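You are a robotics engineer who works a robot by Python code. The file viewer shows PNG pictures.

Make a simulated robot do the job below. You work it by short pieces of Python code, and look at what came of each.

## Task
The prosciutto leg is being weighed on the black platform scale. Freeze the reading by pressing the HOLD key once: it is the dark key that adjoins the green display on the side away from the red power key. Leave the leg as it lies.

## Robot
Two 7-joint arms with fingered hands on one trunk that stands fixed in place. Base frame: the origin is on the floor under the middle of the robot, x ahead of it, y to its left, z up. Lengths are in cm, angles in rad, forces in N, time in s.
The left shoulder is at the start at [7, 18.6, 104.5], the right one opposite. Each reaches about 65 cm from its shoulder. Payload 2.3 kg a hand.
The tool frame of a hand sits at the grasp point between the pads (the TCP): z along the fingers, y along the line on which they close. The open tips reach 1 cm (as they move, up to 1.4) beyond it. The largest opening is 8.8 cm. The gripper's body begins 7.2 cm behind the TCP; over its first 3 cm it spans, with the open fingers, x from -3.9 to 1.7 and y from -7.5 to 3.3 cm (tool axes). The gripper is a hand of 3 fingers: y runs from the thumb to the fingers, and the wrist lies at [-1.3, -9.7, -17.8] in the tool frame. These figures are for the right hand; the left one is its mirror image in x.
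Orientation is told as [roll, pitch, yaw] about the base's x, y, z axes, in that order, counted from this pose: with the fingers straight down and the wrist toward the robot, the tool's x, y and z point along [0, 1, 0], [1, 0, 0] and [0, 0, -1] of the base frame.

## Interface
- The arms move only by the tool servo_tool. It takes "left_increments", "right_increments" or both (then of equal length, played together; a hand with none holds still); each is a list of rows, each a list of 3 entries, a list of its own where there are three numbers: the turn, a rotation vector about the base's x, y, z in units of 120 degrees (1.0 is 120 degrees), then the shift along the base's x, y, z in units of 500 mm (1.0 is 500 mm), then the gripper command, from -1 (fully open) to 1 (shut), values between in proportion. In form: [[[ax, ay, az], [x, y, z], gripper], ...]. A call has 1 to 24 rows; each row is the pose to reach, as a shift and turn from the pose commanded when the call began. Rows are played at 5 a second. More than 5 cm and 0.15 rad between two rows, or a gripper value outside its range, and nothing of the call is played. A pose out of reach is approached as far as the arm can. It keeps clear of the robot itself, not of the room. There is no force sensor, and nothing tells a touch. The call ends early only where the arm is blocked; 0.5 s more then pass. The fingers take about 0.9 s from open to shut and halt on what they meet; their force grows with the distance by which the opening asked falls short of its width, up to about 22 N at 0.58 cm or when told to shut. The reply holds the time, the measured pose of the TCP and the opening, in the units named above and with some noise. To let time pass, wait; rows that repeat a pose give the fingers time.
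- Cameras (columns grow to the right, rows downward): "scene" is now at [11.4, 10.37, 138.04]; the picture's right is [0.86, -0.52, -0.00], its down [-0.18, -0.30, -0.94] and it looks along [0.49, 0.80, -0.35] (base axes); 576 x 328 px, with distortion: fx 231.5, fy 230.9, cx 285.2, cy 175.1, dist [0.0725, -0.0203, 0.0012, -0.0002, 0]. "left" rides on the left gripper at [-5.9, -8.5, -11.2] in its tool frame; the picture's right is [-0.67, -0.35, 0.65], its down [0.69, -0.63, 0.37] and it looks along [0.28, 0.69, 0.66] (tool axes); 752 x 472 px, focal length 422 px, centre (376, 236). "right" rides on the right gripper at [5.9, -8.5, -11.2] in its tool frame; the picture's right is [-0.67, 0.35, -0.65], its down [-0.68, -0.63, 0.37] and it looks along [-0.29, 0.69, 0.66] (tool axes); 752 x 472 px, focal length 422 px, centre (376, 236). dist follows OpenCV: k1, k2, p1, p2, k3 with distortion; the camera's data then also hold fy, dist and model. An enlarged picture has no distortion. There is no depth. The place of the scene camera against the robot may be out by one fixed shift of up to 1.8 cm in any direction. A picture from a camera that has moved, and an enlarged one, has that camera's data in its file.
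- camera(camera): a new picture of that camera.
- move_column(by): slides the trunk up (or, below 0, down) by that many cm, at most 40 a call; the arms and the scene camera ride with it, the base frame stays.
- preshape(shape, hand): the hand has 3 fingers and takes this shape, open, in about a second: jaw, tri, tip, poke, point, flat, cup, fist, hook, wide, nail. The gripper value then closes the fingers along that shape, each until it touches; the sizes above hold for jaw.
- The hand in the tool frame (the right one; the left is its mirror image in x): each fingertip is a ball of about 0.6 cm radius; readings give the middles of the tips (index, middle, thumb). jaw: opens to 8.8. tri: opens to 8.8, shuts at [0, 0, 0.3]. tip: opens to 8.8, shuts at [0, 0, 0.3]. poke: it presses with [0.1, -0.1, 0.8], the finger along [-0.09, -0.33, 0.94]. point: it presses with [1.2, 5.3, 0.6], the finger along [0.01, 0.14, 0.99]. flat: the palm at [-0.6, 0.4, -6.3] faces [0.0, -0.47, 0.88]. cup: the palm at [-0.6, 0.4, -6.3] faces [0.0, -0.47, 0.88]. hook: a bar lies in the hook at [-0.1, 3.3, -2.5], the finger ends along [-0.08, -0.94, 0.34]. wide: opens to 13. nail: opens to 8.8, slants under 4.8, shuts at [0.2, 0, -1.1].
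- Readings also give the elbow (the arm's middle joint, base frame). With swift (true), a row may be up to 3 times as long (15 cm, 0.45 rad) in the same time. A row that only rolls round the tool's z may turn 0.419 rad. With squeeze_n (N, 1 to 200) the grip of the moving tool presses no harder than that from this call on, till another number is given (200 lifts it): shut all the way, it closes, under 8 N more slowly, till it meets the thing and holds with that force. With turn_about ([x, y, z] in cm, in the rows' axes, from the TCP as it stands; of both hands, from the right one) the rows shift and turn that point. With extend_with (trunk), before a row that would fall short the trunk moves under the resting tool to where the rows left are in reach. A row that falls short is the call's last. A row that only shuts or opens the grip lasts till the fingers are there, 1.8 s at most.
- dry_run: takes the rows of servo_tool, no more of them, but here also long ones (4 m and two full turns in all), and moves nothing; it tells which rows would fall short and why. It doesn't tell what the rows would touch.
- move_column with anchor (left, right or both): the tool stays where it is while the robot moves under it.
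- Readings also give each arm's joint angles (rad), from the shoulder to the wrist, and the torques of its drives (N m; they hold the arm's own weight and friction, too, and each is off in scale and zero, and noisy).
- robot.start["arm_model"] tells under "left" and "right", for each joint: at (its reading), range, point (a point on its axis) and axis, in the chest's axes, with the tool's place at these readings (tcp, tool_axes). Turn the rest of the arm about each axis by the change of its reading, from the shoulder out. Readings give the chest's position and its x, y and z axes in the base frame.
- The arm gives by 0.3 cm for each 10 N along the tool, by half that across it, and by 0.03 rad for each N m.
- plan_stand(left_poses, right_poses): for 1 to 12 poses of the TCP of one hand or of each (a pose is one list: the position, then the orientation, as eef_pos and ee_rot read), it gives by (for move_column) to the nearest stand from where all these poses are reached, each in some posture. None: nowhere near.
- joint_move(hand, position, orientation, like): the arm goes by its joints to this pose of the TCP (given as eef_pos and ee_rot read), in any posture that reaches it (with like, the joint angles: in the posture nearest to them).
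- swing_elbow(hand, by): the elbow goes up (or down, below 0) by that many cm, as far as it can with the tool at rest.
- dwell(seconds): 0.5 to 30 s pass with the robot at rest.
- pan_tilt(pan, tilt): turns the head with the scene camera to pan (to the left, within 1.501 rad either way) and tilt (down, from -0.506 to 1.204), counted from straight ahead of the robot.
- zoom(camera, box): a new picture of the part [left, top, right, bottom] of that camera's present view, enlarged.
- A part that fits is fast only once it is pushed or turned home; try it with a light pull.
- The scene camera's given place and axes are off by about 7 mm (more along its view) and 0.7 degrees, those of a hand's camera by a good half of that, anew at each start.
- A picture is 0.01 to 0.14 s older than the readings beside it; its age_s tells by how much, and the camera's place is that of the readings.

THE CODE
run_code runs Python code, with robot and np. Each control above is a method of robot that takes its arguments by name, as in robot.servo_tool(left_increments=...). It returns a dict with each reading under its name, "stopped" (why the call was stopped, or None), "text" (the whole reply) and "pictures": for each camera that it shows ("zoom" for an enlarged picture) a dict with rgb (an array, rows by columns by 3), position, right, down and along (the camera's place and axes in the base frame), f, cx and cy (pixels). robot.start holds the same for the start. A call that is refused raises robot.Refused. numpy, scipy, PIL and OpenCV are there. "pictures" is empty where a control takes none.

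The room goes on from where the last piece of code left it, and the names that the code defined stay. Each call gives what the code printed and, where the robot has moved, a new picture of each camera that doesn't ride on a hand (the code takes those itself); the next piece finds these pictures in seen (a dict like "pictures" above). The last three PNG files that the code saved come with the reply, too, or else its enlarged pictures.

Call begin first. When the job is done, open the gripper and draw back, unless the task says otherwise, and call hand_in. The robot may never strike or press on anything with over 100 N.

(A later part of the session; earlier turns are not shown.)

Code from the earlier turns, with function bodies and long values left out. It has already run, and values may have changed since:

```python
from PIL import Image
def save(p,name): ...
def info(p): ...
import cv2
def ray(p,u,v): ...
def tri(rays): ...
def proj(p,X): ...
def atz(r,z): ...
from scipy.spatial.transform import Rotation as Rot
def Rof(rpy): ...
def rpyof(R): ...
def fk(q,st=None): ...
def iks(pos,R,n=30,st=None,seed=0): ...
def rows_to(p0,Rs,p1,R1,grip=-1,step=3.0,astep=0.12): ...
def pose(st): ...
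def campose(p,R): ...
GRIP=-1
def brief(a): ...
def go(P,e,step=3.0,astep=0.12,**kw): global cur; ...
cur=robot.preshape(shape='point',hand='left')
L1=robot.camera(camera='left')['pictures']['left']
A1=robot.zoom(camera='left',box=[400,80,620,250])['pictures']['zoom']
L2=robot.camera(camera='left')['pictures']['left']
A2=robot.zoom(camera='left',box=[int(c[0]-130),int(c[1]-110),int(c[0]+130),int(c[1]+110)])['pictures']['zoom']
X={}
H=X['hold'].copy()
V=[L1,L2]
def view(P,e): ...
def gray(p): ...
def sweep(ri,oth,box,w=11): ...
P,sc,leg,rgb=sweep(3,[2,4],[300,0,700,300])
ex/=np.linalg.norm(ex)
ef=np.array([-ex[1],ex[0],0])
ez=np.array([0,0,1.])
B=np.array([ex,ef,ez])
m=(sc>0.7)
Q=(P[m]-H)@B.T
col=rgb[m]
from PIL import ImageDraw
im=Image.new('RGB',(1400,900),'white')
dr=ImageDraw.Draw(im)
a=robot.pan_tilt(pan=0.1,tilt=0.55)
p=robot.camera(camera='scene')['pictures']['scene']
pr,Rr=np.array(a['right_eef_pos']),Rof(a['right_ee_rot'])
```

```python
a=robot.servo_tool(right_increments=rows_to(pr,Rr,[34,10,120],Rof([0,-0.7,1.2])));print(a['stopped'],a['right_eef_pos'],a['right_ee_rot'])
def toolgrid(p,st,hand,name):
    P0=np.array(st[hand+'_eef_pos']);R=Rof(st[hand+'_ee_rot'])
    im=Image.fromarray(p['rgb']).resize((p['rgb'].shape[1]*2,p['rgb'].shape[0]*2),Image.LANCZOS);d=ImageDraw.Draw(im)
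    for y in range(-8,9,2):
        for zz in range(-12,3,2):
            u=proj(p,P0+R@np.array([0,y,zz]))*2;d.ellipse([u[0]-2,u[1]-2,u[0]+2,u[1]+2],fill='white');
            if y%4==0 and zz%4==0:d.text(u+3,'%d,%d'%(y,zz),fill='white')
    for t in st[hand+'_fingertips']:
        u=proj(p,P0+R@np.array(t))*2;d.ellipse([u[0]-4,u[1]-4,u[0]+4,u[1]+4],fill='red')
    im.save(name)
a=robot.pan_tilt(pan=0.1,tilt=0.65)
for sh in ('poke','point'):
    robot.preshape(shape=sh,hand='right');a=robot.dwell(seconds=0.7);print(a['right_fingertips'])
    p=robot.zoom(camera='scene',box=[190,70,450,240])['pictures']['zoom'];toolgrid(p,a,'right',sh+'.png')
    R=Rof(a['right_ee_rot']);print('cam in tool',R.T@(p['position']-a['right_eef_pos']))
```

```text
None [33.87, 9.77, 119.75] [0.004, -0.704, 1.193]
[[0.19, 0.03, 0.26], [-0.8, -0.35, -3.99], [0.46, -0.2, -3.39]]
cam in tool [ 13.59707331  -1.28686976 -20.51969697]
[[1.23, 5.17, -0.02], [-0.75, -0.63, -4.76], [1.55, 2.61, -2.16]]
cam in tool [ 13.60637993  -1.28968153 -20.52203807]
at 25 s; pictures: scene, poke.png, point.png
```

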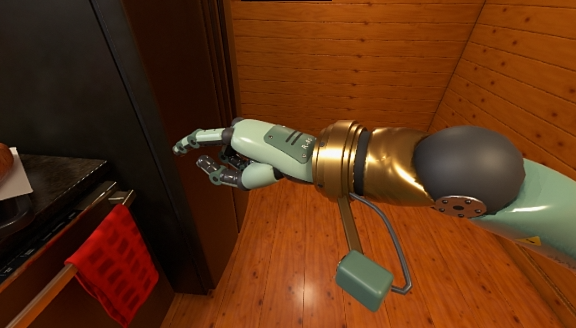

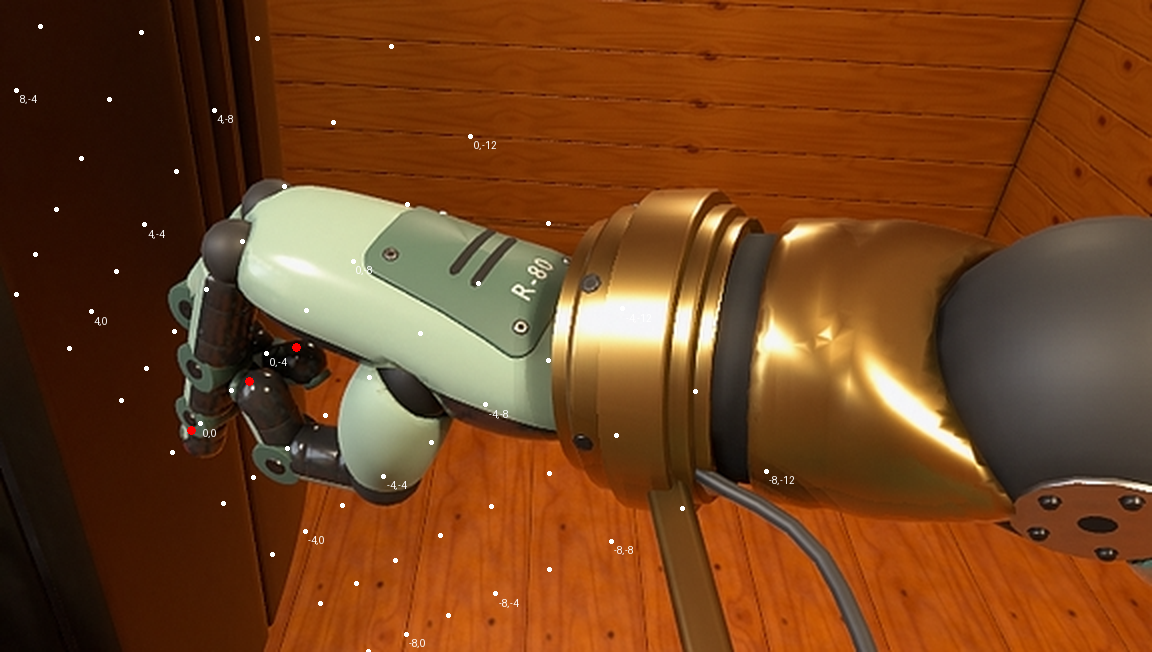

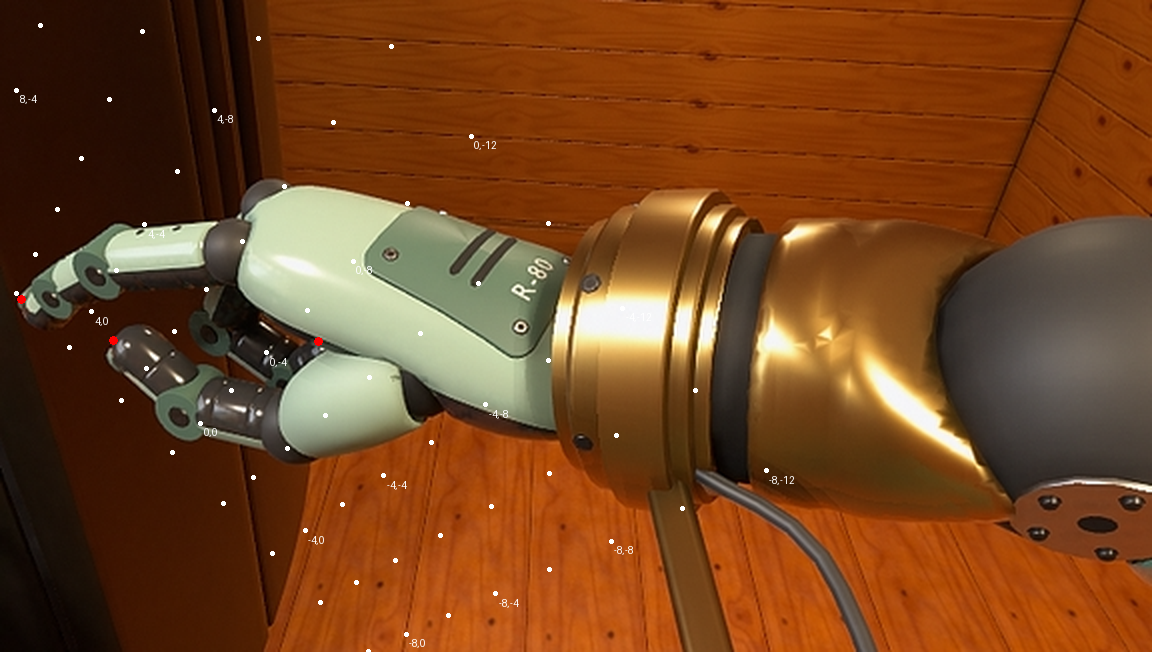

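```python
pr,Rr=np.array(a['right_eef_pos']),Rof(a['right_ee_rot'])
a=robot.servo_tool(right_increments=rows_to(pr,Rr,[34.9,2,118.8],Rof([0,0,0])));print(a['stopped'])
robot.preshape(shape='jaw',hand='right')
cur=robot.pan_tilt(pan=1.25,tilt=0.55);brief(cur)
TIP=np.array(cur['left_fingertips'][0])
n=np.array([-0.181,-0.240,0.954]);n/=np.linalg.norm(n)
def tcp_for(tip,e): return np.array(tip)-Rof(e)@TIP
def chain(ps):
    p0,Rs=pose(cur);out=[]
    for P_,e in ps:
        rv=Rot.from_matrix(Rof(e)@Rs.T).as_rotvec()
        out.append([list(map(float,rv/np.radians(120))),list(map(float,(np.array(P_)-p0)/50)),GRIP])
    return out
for yaw in (1.0,1.1,1.2):
    e=[0,-0.66,yaw];f=np.array([np.cos(yaw),np.sin(yaw),0])
    ps=[(tcp_for(H-14*f+[0,0,12],e),e),(tcp_for(H-12*f+[0,0,3],e),e),(tcp_for(H+1.3*n,e),e),(tcp_for(H-0.3*n,e),e)]
    print(yaw,[p[0].round(1) for p in ps]);print(robot.dry_run(left_increments=chain(ps))['text'])
    print('wrist dist',np.linalg.norm(ps[-1][0]+Rof(e)@[1.3,-9.7,-17.8]-[7,18.6,104.4]))
```

```text
None
time 30.6
stopped None
left_eef_pos [10.88, 64.04, 107.97]
left_ee_rot [-0.006, -0.296, 0.908]
left_shape point
left_fingertips [[-1.11, 5.22, 0.03], [0.82, -0.64, -4.82], [-1.5, 2.59, -2.1]]
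left_joint angles [2.838, 0.681, -2.157, 1.152, -1.602, 1.293, 1.778]
left_joint torques [0.64, -5.07, -1.34, -1.39, 0.6, -0.05, 0.0]
left_elbow [10.63, 34.34, 120.72]
chest position [0.19, 0.5, 104.47]
1.0 [array([ 17.1,  62.7, 104.7]), array([18.2, 64.4, 95.7]), array([24.5, 74.2, 94. ]), array([24.8, 74.5, 92.4])]
every row is in reach
left fingertips at the last pose, as now bent (base frame): [[28.0, 77.4, 95.7], [22.3, 72.1, 95.9], [26.5, 74.3, 95.8]]
wrist dist 41.723030714749235
1.1 [array([ 18.7,  61.7, 104.7]), array([19.6, 63.5, 95.7]), array([24.8, 73.9, 94. ]), array([25.1, 74.2, 92.4])]
every row is in reach
left fingertips at the last pose, as now bent (base frame): [[28.0, 77.4, 95.7], [22.9, 71.6, 95.9], [26.8, 74.2, 95.8]]
wrist dist 40.75241658330142
1.2 [array([ 20.3,  60.8, 104.7]), array([21. , 62.7, 95.7]), array([25.1, 73.6, 94. ]), array([25.4, 74. , 92.4])]
every row is in reach
left fingertips at the last pose, as now bent (base frame): [[28.0, 77.4, 95.7], [23.5, 71.1, 95.9], [27.2, 74.1, 95.8]]
wrist dist 40.105289944307
at 31 s; pictures: scene
```

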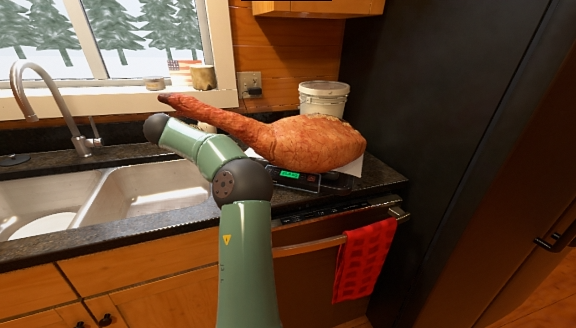

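```python
E=[0,-0.66,1.05];f=np.array([np.cos(1.05),np.sin(1.05),0])
def tipnow(st=None):
    st=st or cur
    p,R=pose(st);return p+R@np.array(st['left_fingertips'][0])
def rel(Xw): return (B@(np.array(Xw)-H)).round(2)
go(tcp_for(H-15*f+[0,0,11],E),E)
go(tcp_for(H-12*f+[0,0,3.5],E),E,step=1.5)
cur=robot.dwell(seconds=0.5)
print('tip rel',rel(tipnow()))
def mark(p,name,pts,s=1):
    im=Image.fromarray(p['rgb'])
    if s!=1: im=im.resize((im.width*s,im.height*s),Image.LANCZOS)
    d=ImageDraw.Draw(im)
    for Xw,c in pts:
        u=(proj(p,Xw)+0.5)*s-0.5;d.ellipse([u[0]-2,u[1]-2,u[0]+2,u[1]+2],fill=c)
    im.save(name)
def zoomat(cam,Xw,w,h):
    p=robot.camera(camera=cam)['pictures'][cam];c=proj(p,Xw)
    return p,robot.zoom(camera=cam,box=[int(c[0]-w),int(c[1]-h),int(c[0]+w),int(c[1]+h)])['pictures']['zoom']
L6,Z6=zoomat('left',(H+tipnow())/2,110,70)
mark(L6,'l.png',[(H,'cyan'),(tipnow(),'red')]);mark(Z6,'lz.png',[(H,'cyan'),(tipnow(),'red')])
S6,SZ6=zoomat('scene',H,60,40);mark(SZ6,'sz.png',[(H,'cyan'),(tipnow(),'red')],2)
```

```text
time 32.6
stopped None
left_eef_pos [17.59, 61.43, 103.61]
left_ee_rot [0.006, -0.663, 1.044]
left_shape point
left_fingertips [[-1.11, 5.22, 0.03], [0.82, -0.64, -4.82], [-1.5, 2.59, -2.1]]
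left_joint angles [2.564, 0.41, -1.759, 1.986, -0.84, 1.129, 1.08]
left_joint torques [1.22, -4.21, -1.52, -1.38, 0.7, 0.28, 0.04]
left_elbow [17.66, 29.95, 121.66]
chest position [0.21, 0.42, 104.38]
time 34.2
stopped None
left_eef_pos [18.76, 63.81, 96.44]
left_ee_rot [0.006, -0.663, 1.044]
left_shape point
left_fingertips [[-1.11, 5.22, 0.03], [0.82, -0.64, -4.82], [-1.5, 2.59, -2.1]]
left_joint angles [2.471, 0.639, -1.536, 1.902, -0.599, 1.15, 0.874]
left_joint torques [1.57, -4.63, -1.65, -0.96, 0.48, 0.33, 0.05]
left_elbow [17.75, 34.19, 117.94]
chest position [0.28, 0.39, 104.44]
tip rel [  1.65 -12.02   3.64]
at 35 s; pictures: scene, l.png, lz.png, sz.png
```

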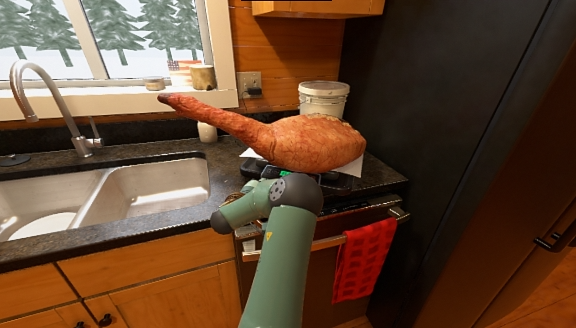

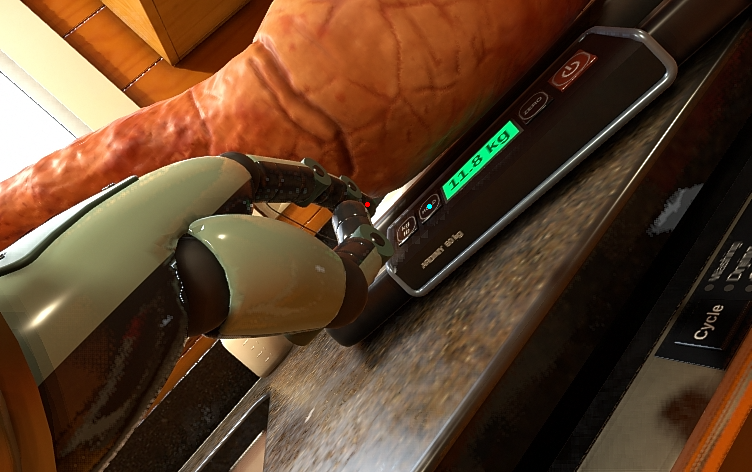

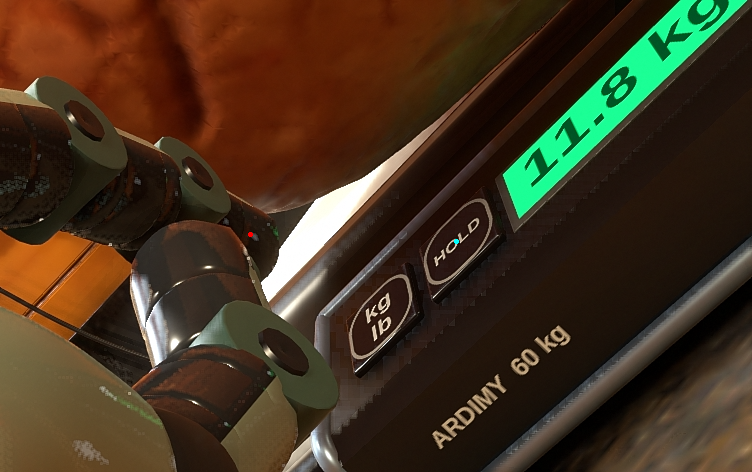

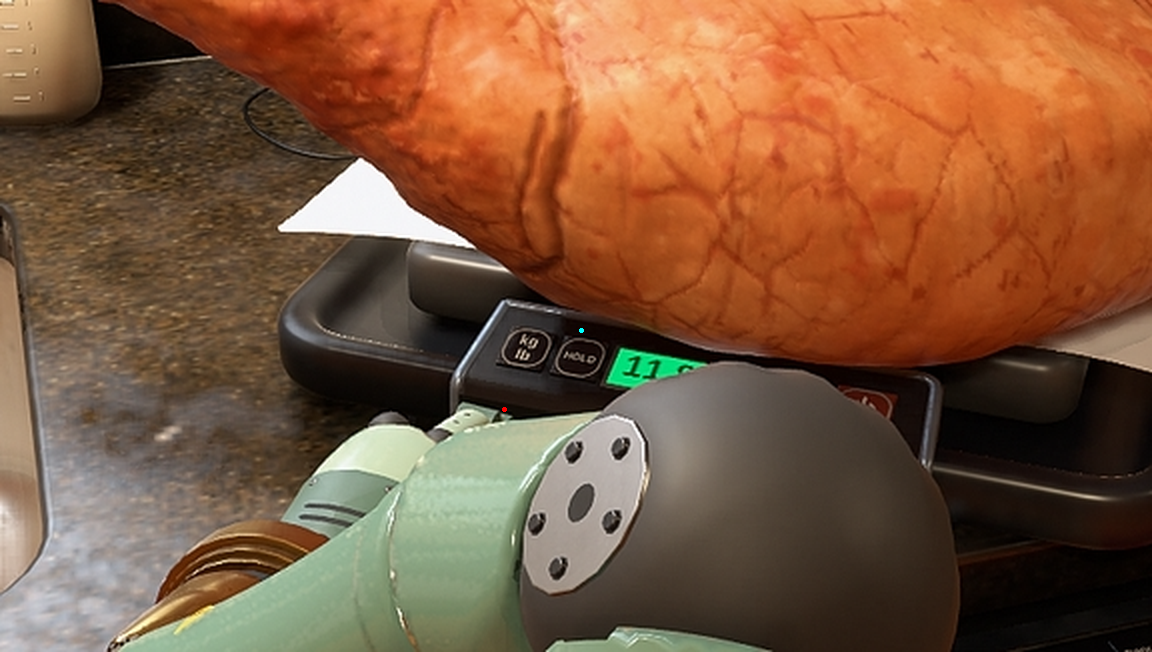

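```python
def legmask(p):
    rgb=p['rgb'].astype(int)
    m=((rgb[...,0]>1.35*rgb[...,1])&(rgb[...,0]>45)&(rgb[...,0]>2*rgb[...,2])).astype(np.uint8)
    return cv2.morphologyEx(m,cv2.MORPH_CLOSE,np.ones((5,5),np.uint8))
sil={'Z6':(Z6,[(255,210),(280,210),(330,193),(380,165),(430,128),(480,85)]),
 'A1':(A1,[(0,315),(60,299),(120,284),(170,268),(210,232),(260,190),(320,152)]),
 'A2':(A2,[(110,258),(170,250),(240,238),(310,224),(380,195)]),
 'V5':(V[4],[(390,192),(420,185),(450,176),(475,163),(500,142)]),
 'V4':(V[3],[(390,198),(420,191),(450,184),(475,170),(500,152)])}
for k,(p,pts) in sil.items():
    print(k,'cam',rel(p['position']))
    for back in (-5,-3,-1,1):
        out=[]
        for u in pts:
            o,d=ray(p,*u);o=B@(o-H);d=B@d;t=(back-o[1])/d[1];q=o+t*d;out.append((round(q[0],1),round(q[2],1)))
        print('  fwd',back,[(float(a_),float(b_)) for a_,b_ in out])
R=Rof(E)
hand={'tip':([-1.11,5.22,0.03],0.6),'dip':([-1.1,5.0,-1.3],0.7),'pip':([-1.05,4.4,-3.0],0.85),'mcp':([-0.9,2.2,-6.3],0.9),'mmcp':([0.8,2.2,-6.3],0.9),'ttip':([-1.5,2.59,-2.1],0.7),'tIP':([-1.3,0.5,-1.9],0.85),'tMCP':([-1,-1.8,-3.2],1.1),'mpip':([0.8,1.8,-2.6],0.85)}
for k,(c,r_) in hand.items(): print(k,rel(H+0.6*n+R@(np.array(c)-TIP)),r_)
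```

```text
Z6 cam [  8.39 -29.13   4.14]
  fwd -5 [(-0.7, 3.7), (-0.4, 3.4), (0.5, 2.9), (1.5, 2.6), (2.6, 2.4), (3.7, 2.3)]
  fwd -3 [(-1.5, 3.6), (-1.1, 3.3), (-0.2, 2.8), (0.9, 2.5), (2.1, 2.3), (3.3, 2.2)]
  fwd -1 [(-2.2, 3.6), (-1.8, 3.2), (-0.8, 2.7), (0.4, 2.4), (1.6, 2.2), (2.9, 2.0)]
  fwd 1 [(-3.0, 3.6), (-2.6, 3.2), (-1.5, 2.6), (-0.2, 2.2), (1.1, 2.0), (2.5, 1.9)]
A1 cam [  6.97 -41.2   23.29]
  fwd -5 [(-5.0, 8.3), (-3.1, 7.1), (-1.4, 5.9), (0.2, 5.0), (2.0, 5.0), (4.1, 4.8), (6.3, 4.3)]
  fwd -3 [(-5.6, 7.4), (-3.7, 6.2), (-1.8, 5.0), (-0.2, 4.0), (1.7, 4.0), (4.0, 3.8), (6.3, 3.3)]
  fwd -1 [(-6.3, 6.6), (-4.3, 5.3), (-2.3, 4.0), (-0.6, 3.0), (1.5, 3.0), (3.8, 2.8), (6.2, 2.2)]
  fwd 1 [(-6.9, 5.8), (-4.8, 4.4), (-2.7, 3.0), (-0.9, 2.0), (1.2, 1.9), (3.6, 1.8), (6.2, 1.2)]
A2 cam [ 23.71 -25.04  19.8 ]
  fwd -5 [(-1.4, 7.4), (1.1, 6.5), (3.8, 5.7), (6.4, 5.0), (9.1, 4.9)]
  fwd -3 [(-4.0, 6.2), (-1.2, 5.2), (1.9, 4.3), (4.7, 3.5), (7.6, 3.4)]
  fwd -1 [(-6.5, 4.9), (-3.4, 3.8), (-0.1, 2.8), (2.9, 2.0), (6.2, 1.9)]
  fwd 1 [(-9.0, 3.7), (-5.7, 2.5), (-2.1, 1.4), (1.2, 0.5), (4.7, 0.4)]
V5 cam [ -0.11 -32.33  20.35]
  fwd -5 [(-5.4, 8.4), (-3.6, 7.0), (-1.7, 5.8), (0.1, 5.1), (2.3, 4.9)]
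  fwd -3 [(-5.7, 7.5), (-3.8, 6.1), (-1.8, 4.8), (0.2, 4.0), (2.5, 3.8)]
  fwd -1 [(-6.1, 6.6), (-4.1, 5.1), (-1.9, 3.7), (0.2, 2.9), (2.7, 2.6)]
  fwd 1 [(-6.5, 5.7), (-4.4, 4.1), (-2.1, 2.6), (0.2, 1.8), (2.9, 1.5)]
V4 cam [  9.11 -30.9   20.43]
  fwd -5 [(-3.4, 7.9), (-1.4, 6.8), (0.4, 5.7), (2.4, 5.3), (4.5, 5.2)]
  fwd -3 [(-4.4, 7.0), (-2.3, 5.7), (-0.2, 4.5), (1.9, 4.1), (4.1, 4.0)]
  fwd -1 [(-5.3, 6.0), (-3.1, 4.7), (-0.9, 3.4), (1.4, 3.0), (3.7, 2.8)]
  fwd 1 [(-6.3, 5.1), (-3.9, 3.6), (-1.6, 2.3), (0.9, 1.8), (3.4, 1.6)]
tip [ 0.   -0.18  0.57] 0.6
dip [ 0.12 -1.16  1.49] 0.7
pip [ 0.26 -2.67  2.46] 0.85
mcp [ 0.59 -6.42  3.72] 0.9
mmcp [-1.1  -6.64  3.72] 0.9
ttip [ 0.82 -3.49  0.64] 0.7
tIP [ 0.81 -5.03 -0.8 ] 0.85
tMCP [ 0.85 -7.66 -1.18] 1.1
mpip [-1.34 -4.7   0.55] 0.85
at 35 s; pictures: none, as the robot has not moved
```

```python
Rb=Rof([0,-0.75,1.02]);axis=Rb@(TIP-np.array([1.3,-9.7,-17.8]));axis/=np.linalg.norm(axis)
RP=Rot.from_rotvec(-0.2*axis).as_matrix()@Rb
print(rpyof(RP),axis)
hand.update({'cam':([-5.9,-8.5,-11.2],2.2),'wrist':([1.3,-9.7,-17.8],3.5),'flange':([1.1,-4.5,-11],3.7)})
for k,(c,r_) in hand.items(): print(k,rel(H+0.6*n+RP@(np.array(c)-TIP)),r_)
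def tcpR(tip): return np.array(tip)-RP@TIP
def W(a_,f_,z_): return H+B.T@np.array([a_,f_,z_])
EP=rpyof(RP)
print(robot.dry_run(left_increments=chain([(tcpR(W(0.5,-9,2.5)),EP),(tcpR(W(0,-5,1.5)),EP),(tcpR(H+1.0*n),EP),(tcpR(H-0.5*n),EP)]))['text'])
```

```text
[-0.26109875 -0.70955674  1.21935162] [ 0.60443723  0.78709336 -0.12304339]
tip [ 0.   -0.18  0.57] 0.6
dip [-0.04 -1.24  1.4 ] 0.7
pip [-0.07 -2.84  2.25] 0.85
mcp [ 0.07 -6.68  3.2 ] 0.9
mmcp [-1.58 -6.89  2.87] 0.9
ttip [ 0.83 -3.48  0.5 ] 0.7
tIP [ 1.11 -4.89 -1.05] 0.85
tMCP [ 1.25 -7.47 -1.66] 1.1
mpip [-1.26 -4.68 -0.1 ] 0.85
cam [  7.   -17.16   0.8 ] 2.2
wrist [ -0.15 -23.38   3.45] 3.5
flange [ -0.68 -14.97   1.89] 3.7
every row is in reach
left fingertips at the last pose, as now bent (base frame): [[27.8, 77.5, 95.5], [22.5, 71.9, 94.8], [26.5, 74.4, 95.5]]
at 35 s; pictures: scene
```

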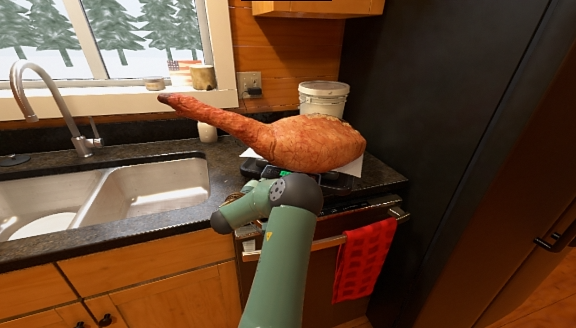

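```python
def look(tag=''):
    t=tipnow();print('tip rel',rel(t),'above key',round(float((t-H)@n-0.6),2),cur['left_fingertips'][0])
    pts=[(H,'cyan'),(t,'red')]
    Lp,Zp=zoomat('left',H,110,70)
    save(Lp,'l.png');mark(Zp,'lz.png',pts)
    Sp,SZ=zoomat('scene',H+3*ex,42,24);Image.fromarray(SZ['rgb']).resize((1152,656),Image.LANCZOS).save('sz.png')
    return Lp,Zp,SZ
go(tcpR(W(0.5,-10,2.6)),RP,step=1.0,astep=0.05)
go(tcpR(W(0,-5,1.5)),RP,step=1.0)
cur=robot.dwell(seconds=0.5)
L7,Z7,SZ7=look()
```

```text
time 36.1
stopped None
left_eef_pos [19.8, 66.0, 94.86]
left_ee_rot [-0.267, -0.704, 1.226]
left_shape point
left_fingertips [[-1.11, 5.22, 0.03], [0.82, -0.64, -4.82], [-1.5, 2.59, -2.1]]
left_joint angles [2.539, 0.803, -1.477, 1.738, -0.569, 1.155, 0.965]
left_joint torques [1.78, -4.45, -1.58, -1.32, 0.4, 0.42, 0.04]
left_elbow [15.16, 36.64, 116.3]
chest position [0.26, 0.39, 104.44]
time 37.8
stopped None
left_eef_pos [22.66, 70.1, 94.01]
left_ee_rot [-0.269, -0.709, 1.225]
left_shape point
left_fingertips [[-1.11, 5.22, 0.03], [0.82, -0.64, -4.82], [-1.5, 2.59, -2.1]]
left_joint angles [2.48, 0.927, -1.346, 1.424, -0.562, 0.956, 0.991]
left_joint torques [1.23, -5.31, -0.92, -1.39, 0.55, 0.37, 0.0]
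left_elbow [14.69, 38.1, 113.62]
chest position [0.27, 0.42, 104.44]
tip rel [ 0.12 -5.    1.71] above key 2.54 [-1.11, 5.22, 0.03]
at 38 s; pictures: scene, l.png, lz.png, sz.png
```

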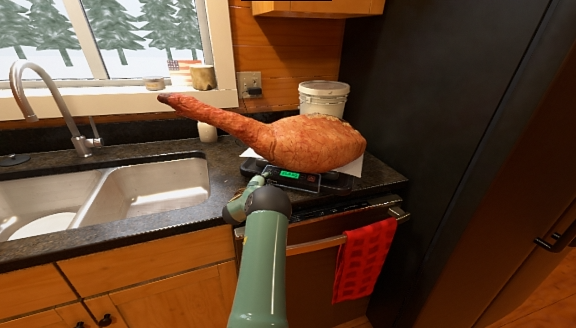

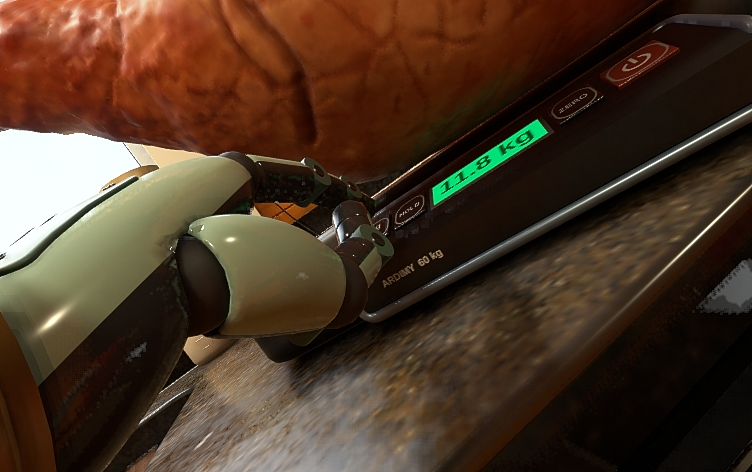

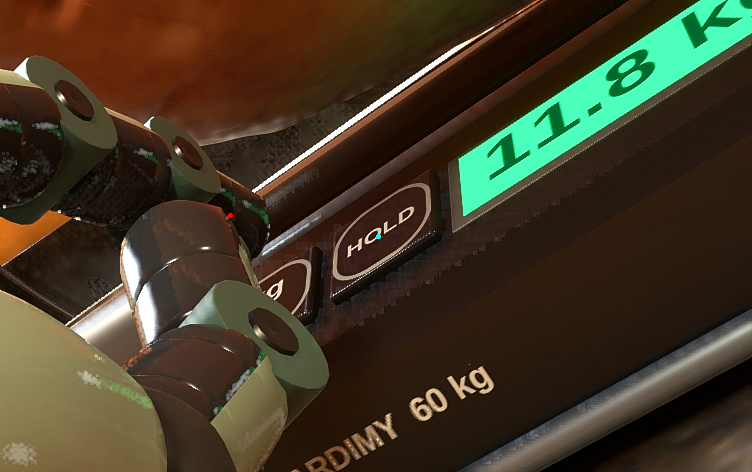

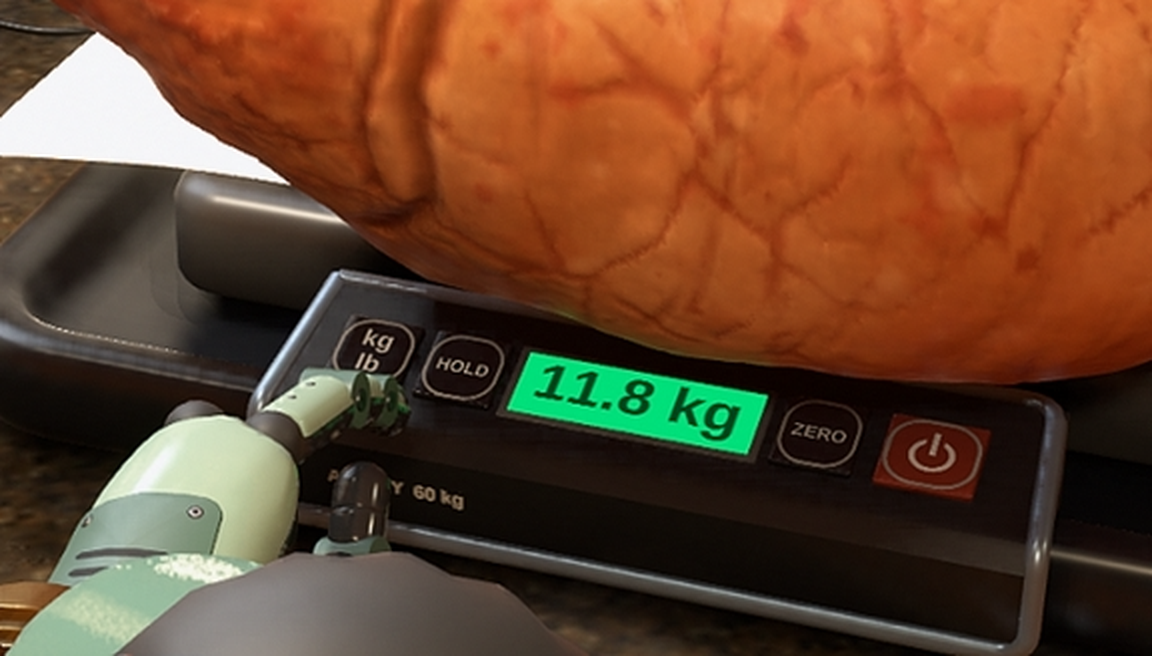

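```python
print('scene pred key,tip',proj(SZ7,H)*2,proj(SZ7,tipnow())*2, 'actual key (462,368)')
go(tcpR(W(0,-1.8,0.95)),RP,step=0.6)
cur=robot.dwell(seconds=0.5)
L8,Z8,SZ8=look()
print('scene pred key,tip',proj(SZ8,H)*2,proj(SZ8,tipnow())*2)
```

```text
scene pred key,tip [463.92019137 319.99334598] [393.41675644 358.56339627] actual key (462,368)
time 40.3
stopped None
left_eef_pos [24.35, 72.68, 93.19]
left_ee_rot [-0.256, -0.708, 1.215]
left_shape point
left_fingertips [[-1.11, 5.22, 0.03], [0.82, -0.64, -4.82], [-1.5, 2.59, -2.1]]
left_joint angles [2.417, 1.028, -1.227, 1.18, -0.592, 0.801, 1.012]
left_joint torques [1.95, -5.38, -0.91, -1.42, 0.44, 0.47, 0.01]
left_elbow [14.25, 39.17, 111.53]
chest position [0.27, 0.42, 104.44]
tip rel [-0.06 -1.9   0.88] above key 0.81 [-1.11, 5.22, 0.03]
scene pred key,tip [464.13554929 319.26804934] [434.09152027 324.50992037]
at 41 s; pictures: scene, l.png, lz.png, sz.png
```

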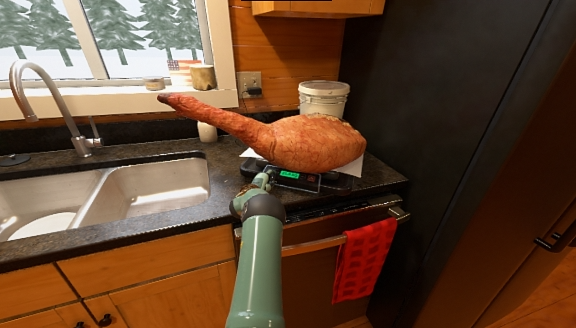

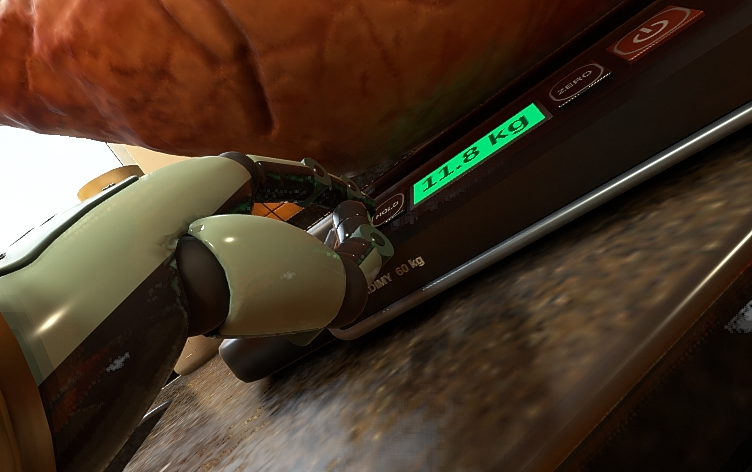

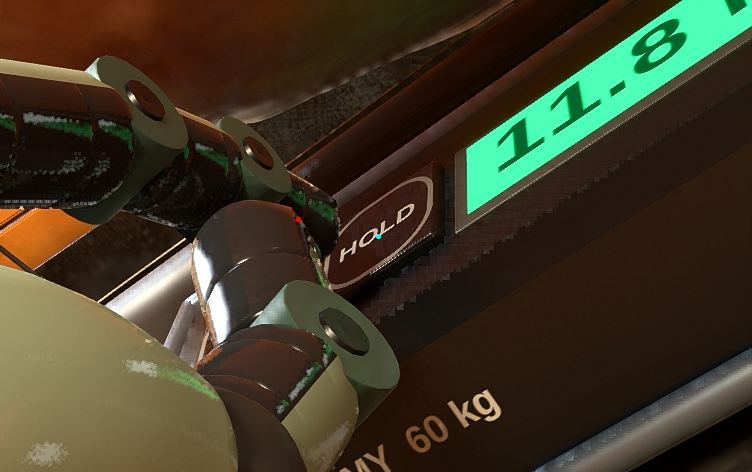

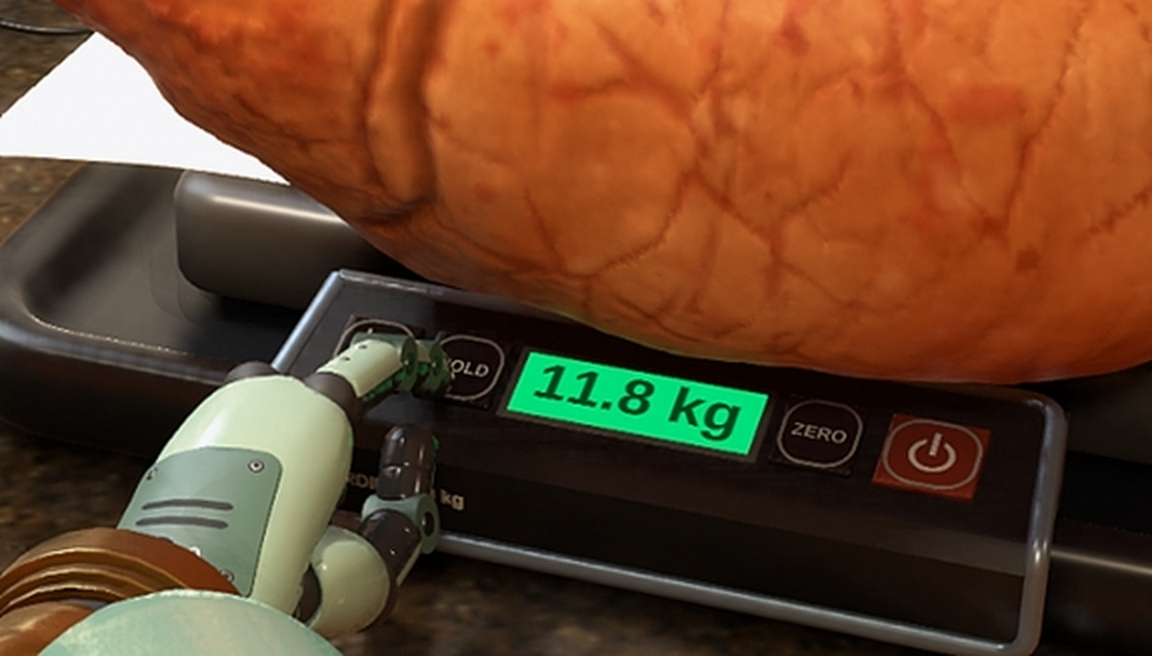

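```python
def nudge(d,nrows=2,hold=1):
    global cur
    d=np.array(d,float)
    rows=[[[0,0,0],list(map(float,d*min(k,nrows)/nrows/50)),GRIP] for k in range(1,nrows+hold+1)]
    cur=robot.servo_tool(left_increments=rows)
    print(cur['time'],cur['stopped'],'tip',rel(tipnow()),'gap',round(float((tipnow()-H)@n-0.6),2),cur['left_fingertips'],cur['left_ee_rot'],cur['left_joint torques'])
nudge(W(0.1,-0.4,0.85)-tipnow(),4)
cur=robot.dwell(seconds=0.5)
L9,Z9,SZ9=look()
```

```text
42.1 None tip [-0.   -0.23  0.85] gap 0.28 [[-1.11, 5.22, 0.03], [0.82, -0.64, -4.82], [-1.5, 2.59, -2.1]] [-0.253, -0.714, 1.208] [1.79, -4.87, -0.67, -1.49, 0.44, 0.47, 0.02]
tip rel [-0.   -0.24  0.85] above key 0.29 [-1.11, 5.22, 0.03]
at 43 s; pictures: scene, l.png, lz.png, sz.png
```

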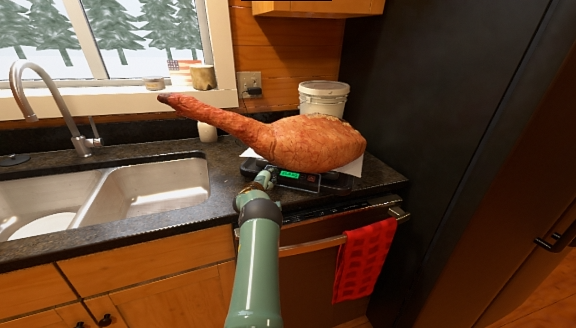

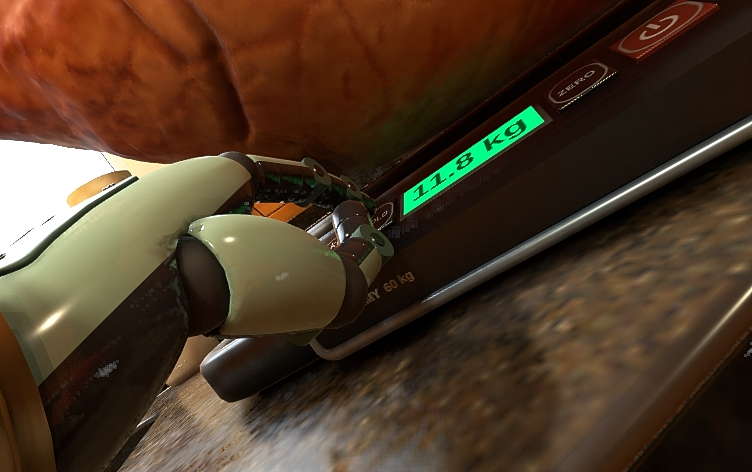

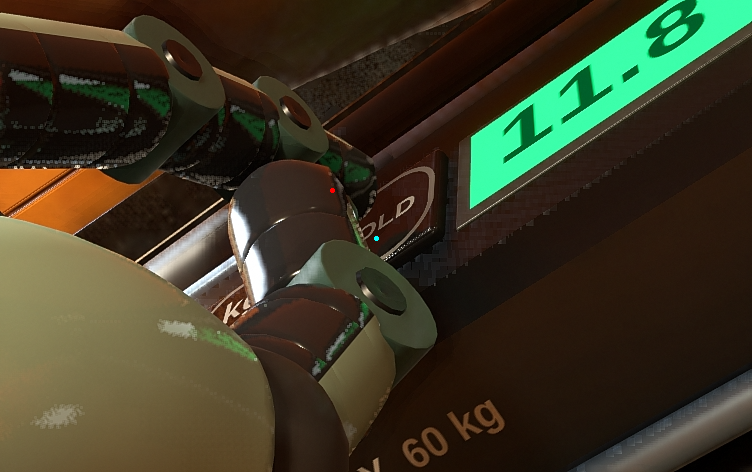

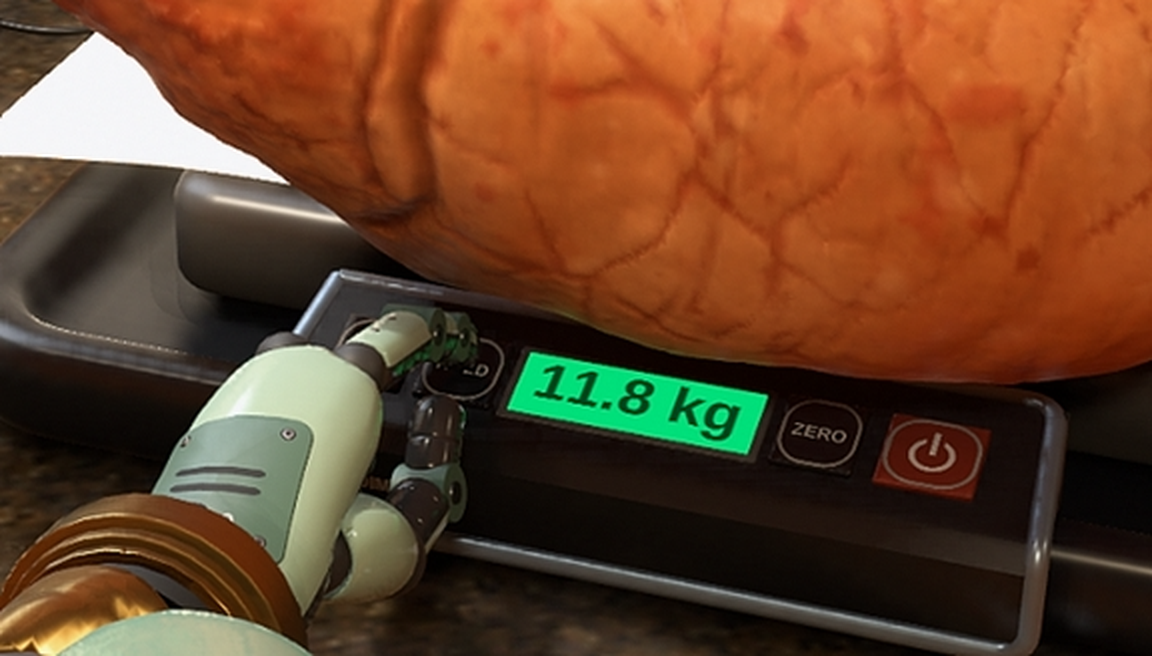

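```python
nudge(-0.45*n+0.05*ex,3)
L10,Z10,SZ10=look()
```

```text
43.7 None tip [ 0.18 -0.16  0.53] gap -0.05 [[-1.14, 5.26, 0.0], [0.82, -0.64, -4.82], [-1.5, 2.59, -2.1]] [-0.253, -0.714, 1.211] [1.2, -4.37, -0.48, -1.67, 0.26, 0.29, 0.01]
tip rel [ 0.18 -0.16  0.53] above key -0.05 [-1.14, 5.26, 0.0]
at 44 s; pictures: scene, l.png, lz.png, sz.png
```

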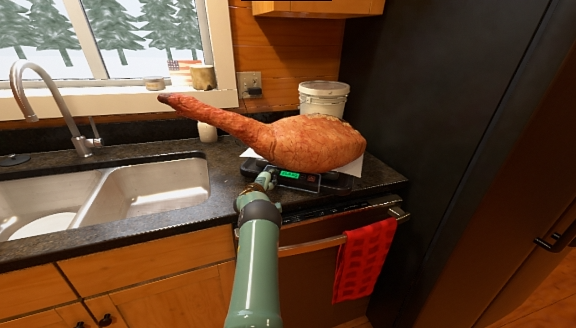

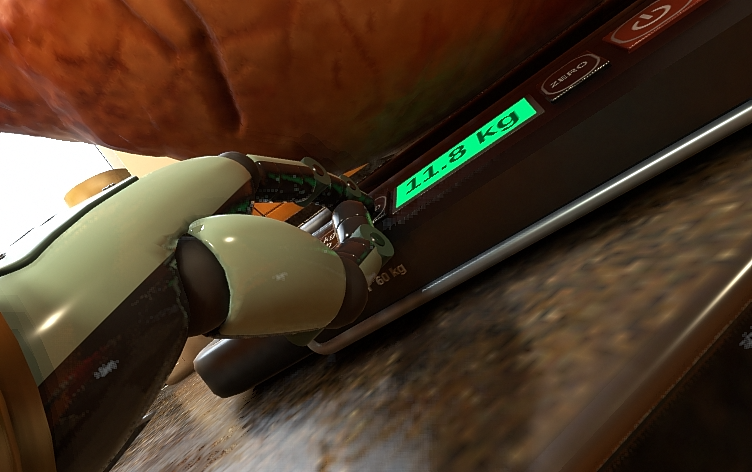

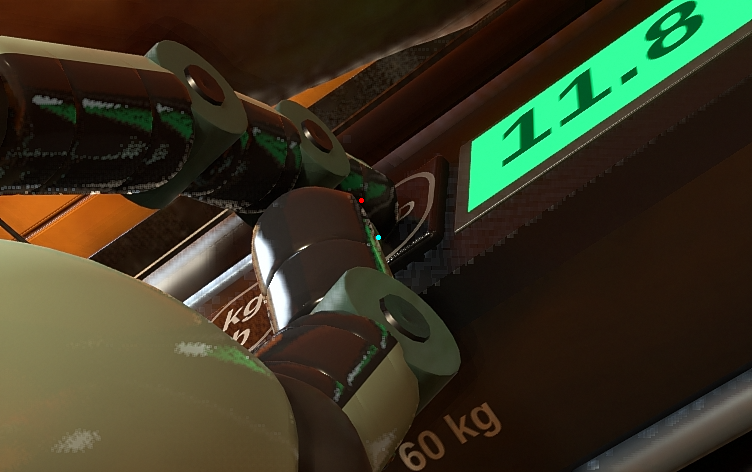

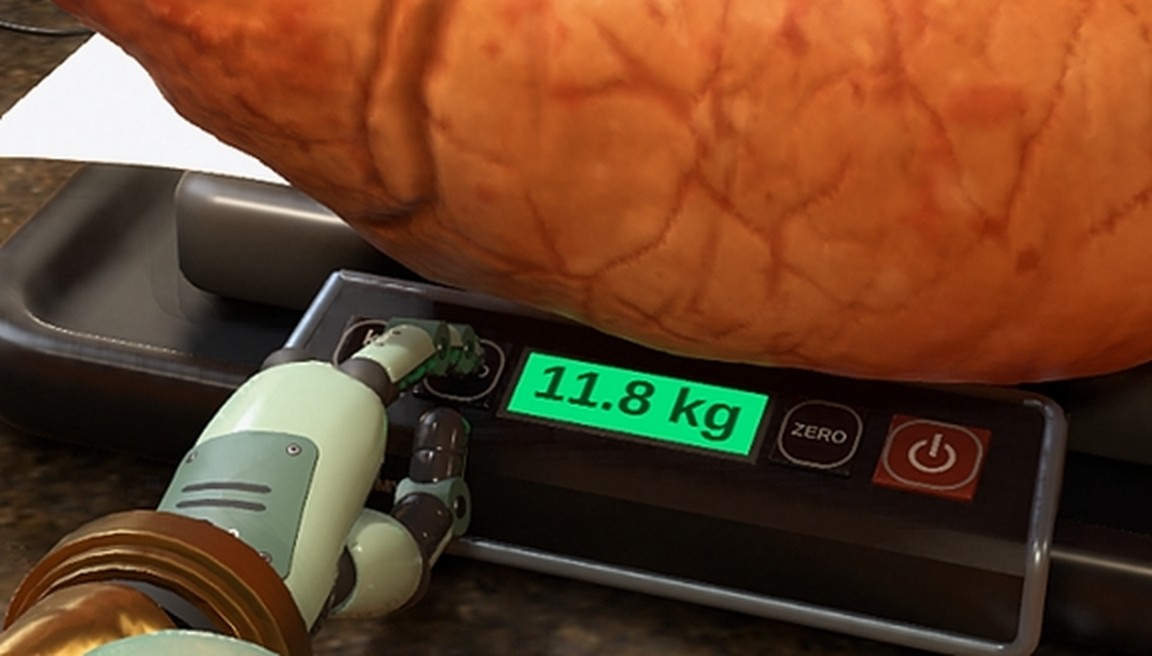

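```python
nudge(-0.2*n,2)
L11,Z11,SZ11=look()
```

```text
44.4 None tip [ 0.21 -0.2   0.4 ] gap -0.16 [[-1.14, 5.26, 0.0], [0.82, -0.64, -4.82], [-1.5, 2.59, -2.1]] [-0.254, -0.718, 1.211] [1.05, -4.16, -0.25, -1.48, 0.13, 0.13, -0.03]
tip rel [ 0.21 -0.2   0.4 ] above key -0.16 [-1.14, 5.26, 0.0]
at 44 s; pictures: scene, l.png, lz.png, sz.png
```

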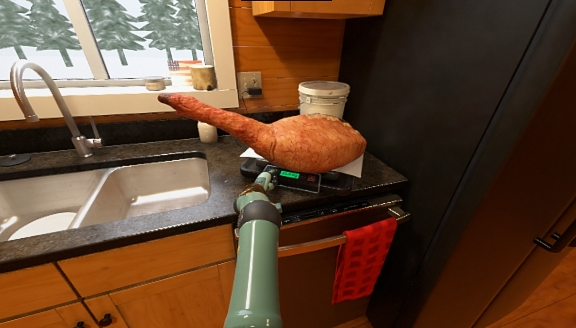

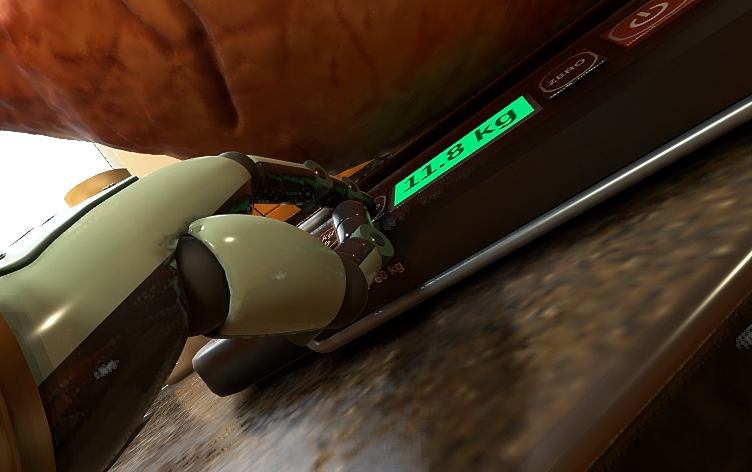

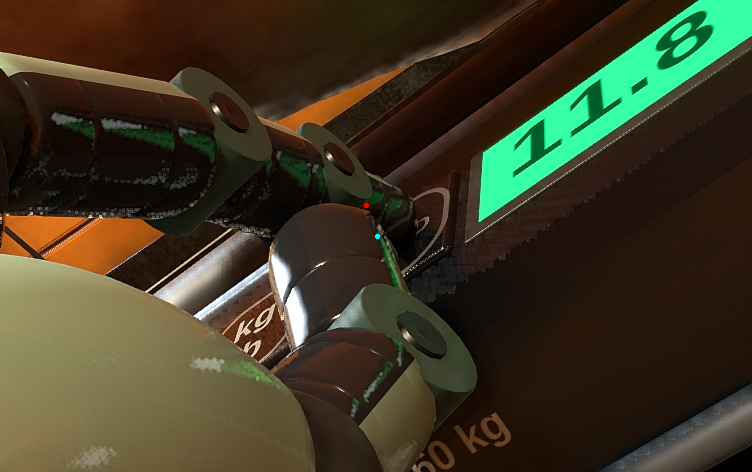

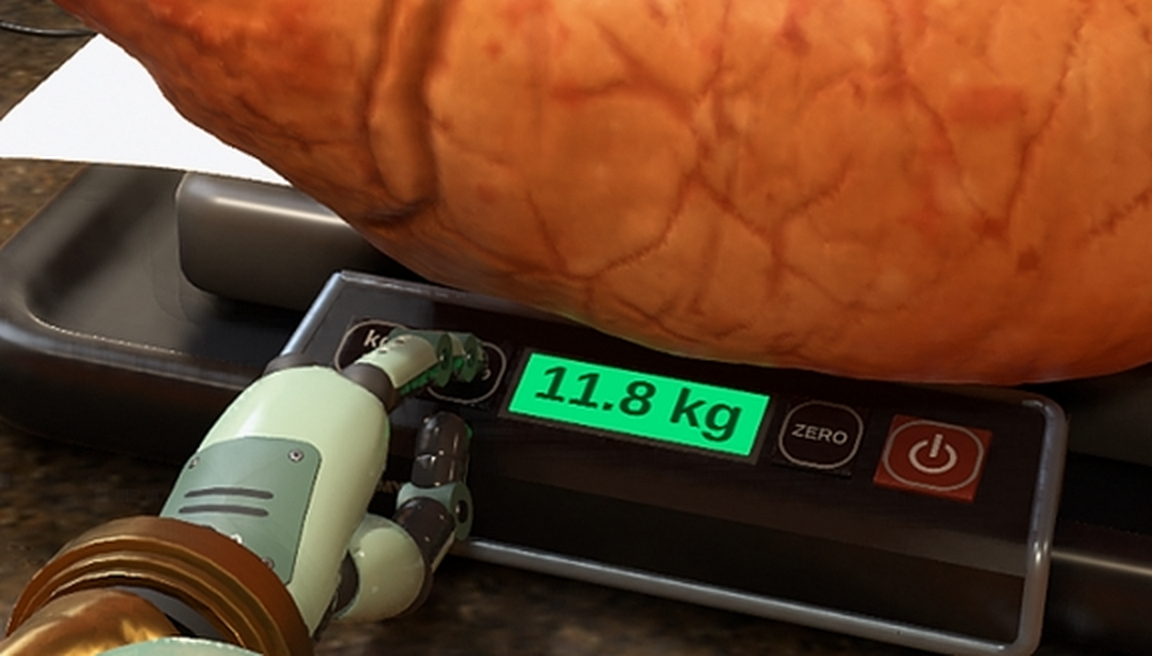

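```python
nudge(-0.2*n,2)
L12,Z12,SZ12=look()
```

```text
45.2 None tip [ 0.12 -0.01  0.34] gap -0.28 [[-1.19, 5.35, 0.05], [0.82, -0.64, -4.82], [-1.5, 2.59, -2.1]] [-0.254, -0.721, 1.21] [1.01, -3.87, -0.21, -1.29, -0.02, 0.07, -0.04]
tip rel [ 0.12 -0.01  0.34] above key -0.28 [-1.19, 5.35, 0.05]
at 45 s; pictures: scene, l.png, lz.png, sz.png
```

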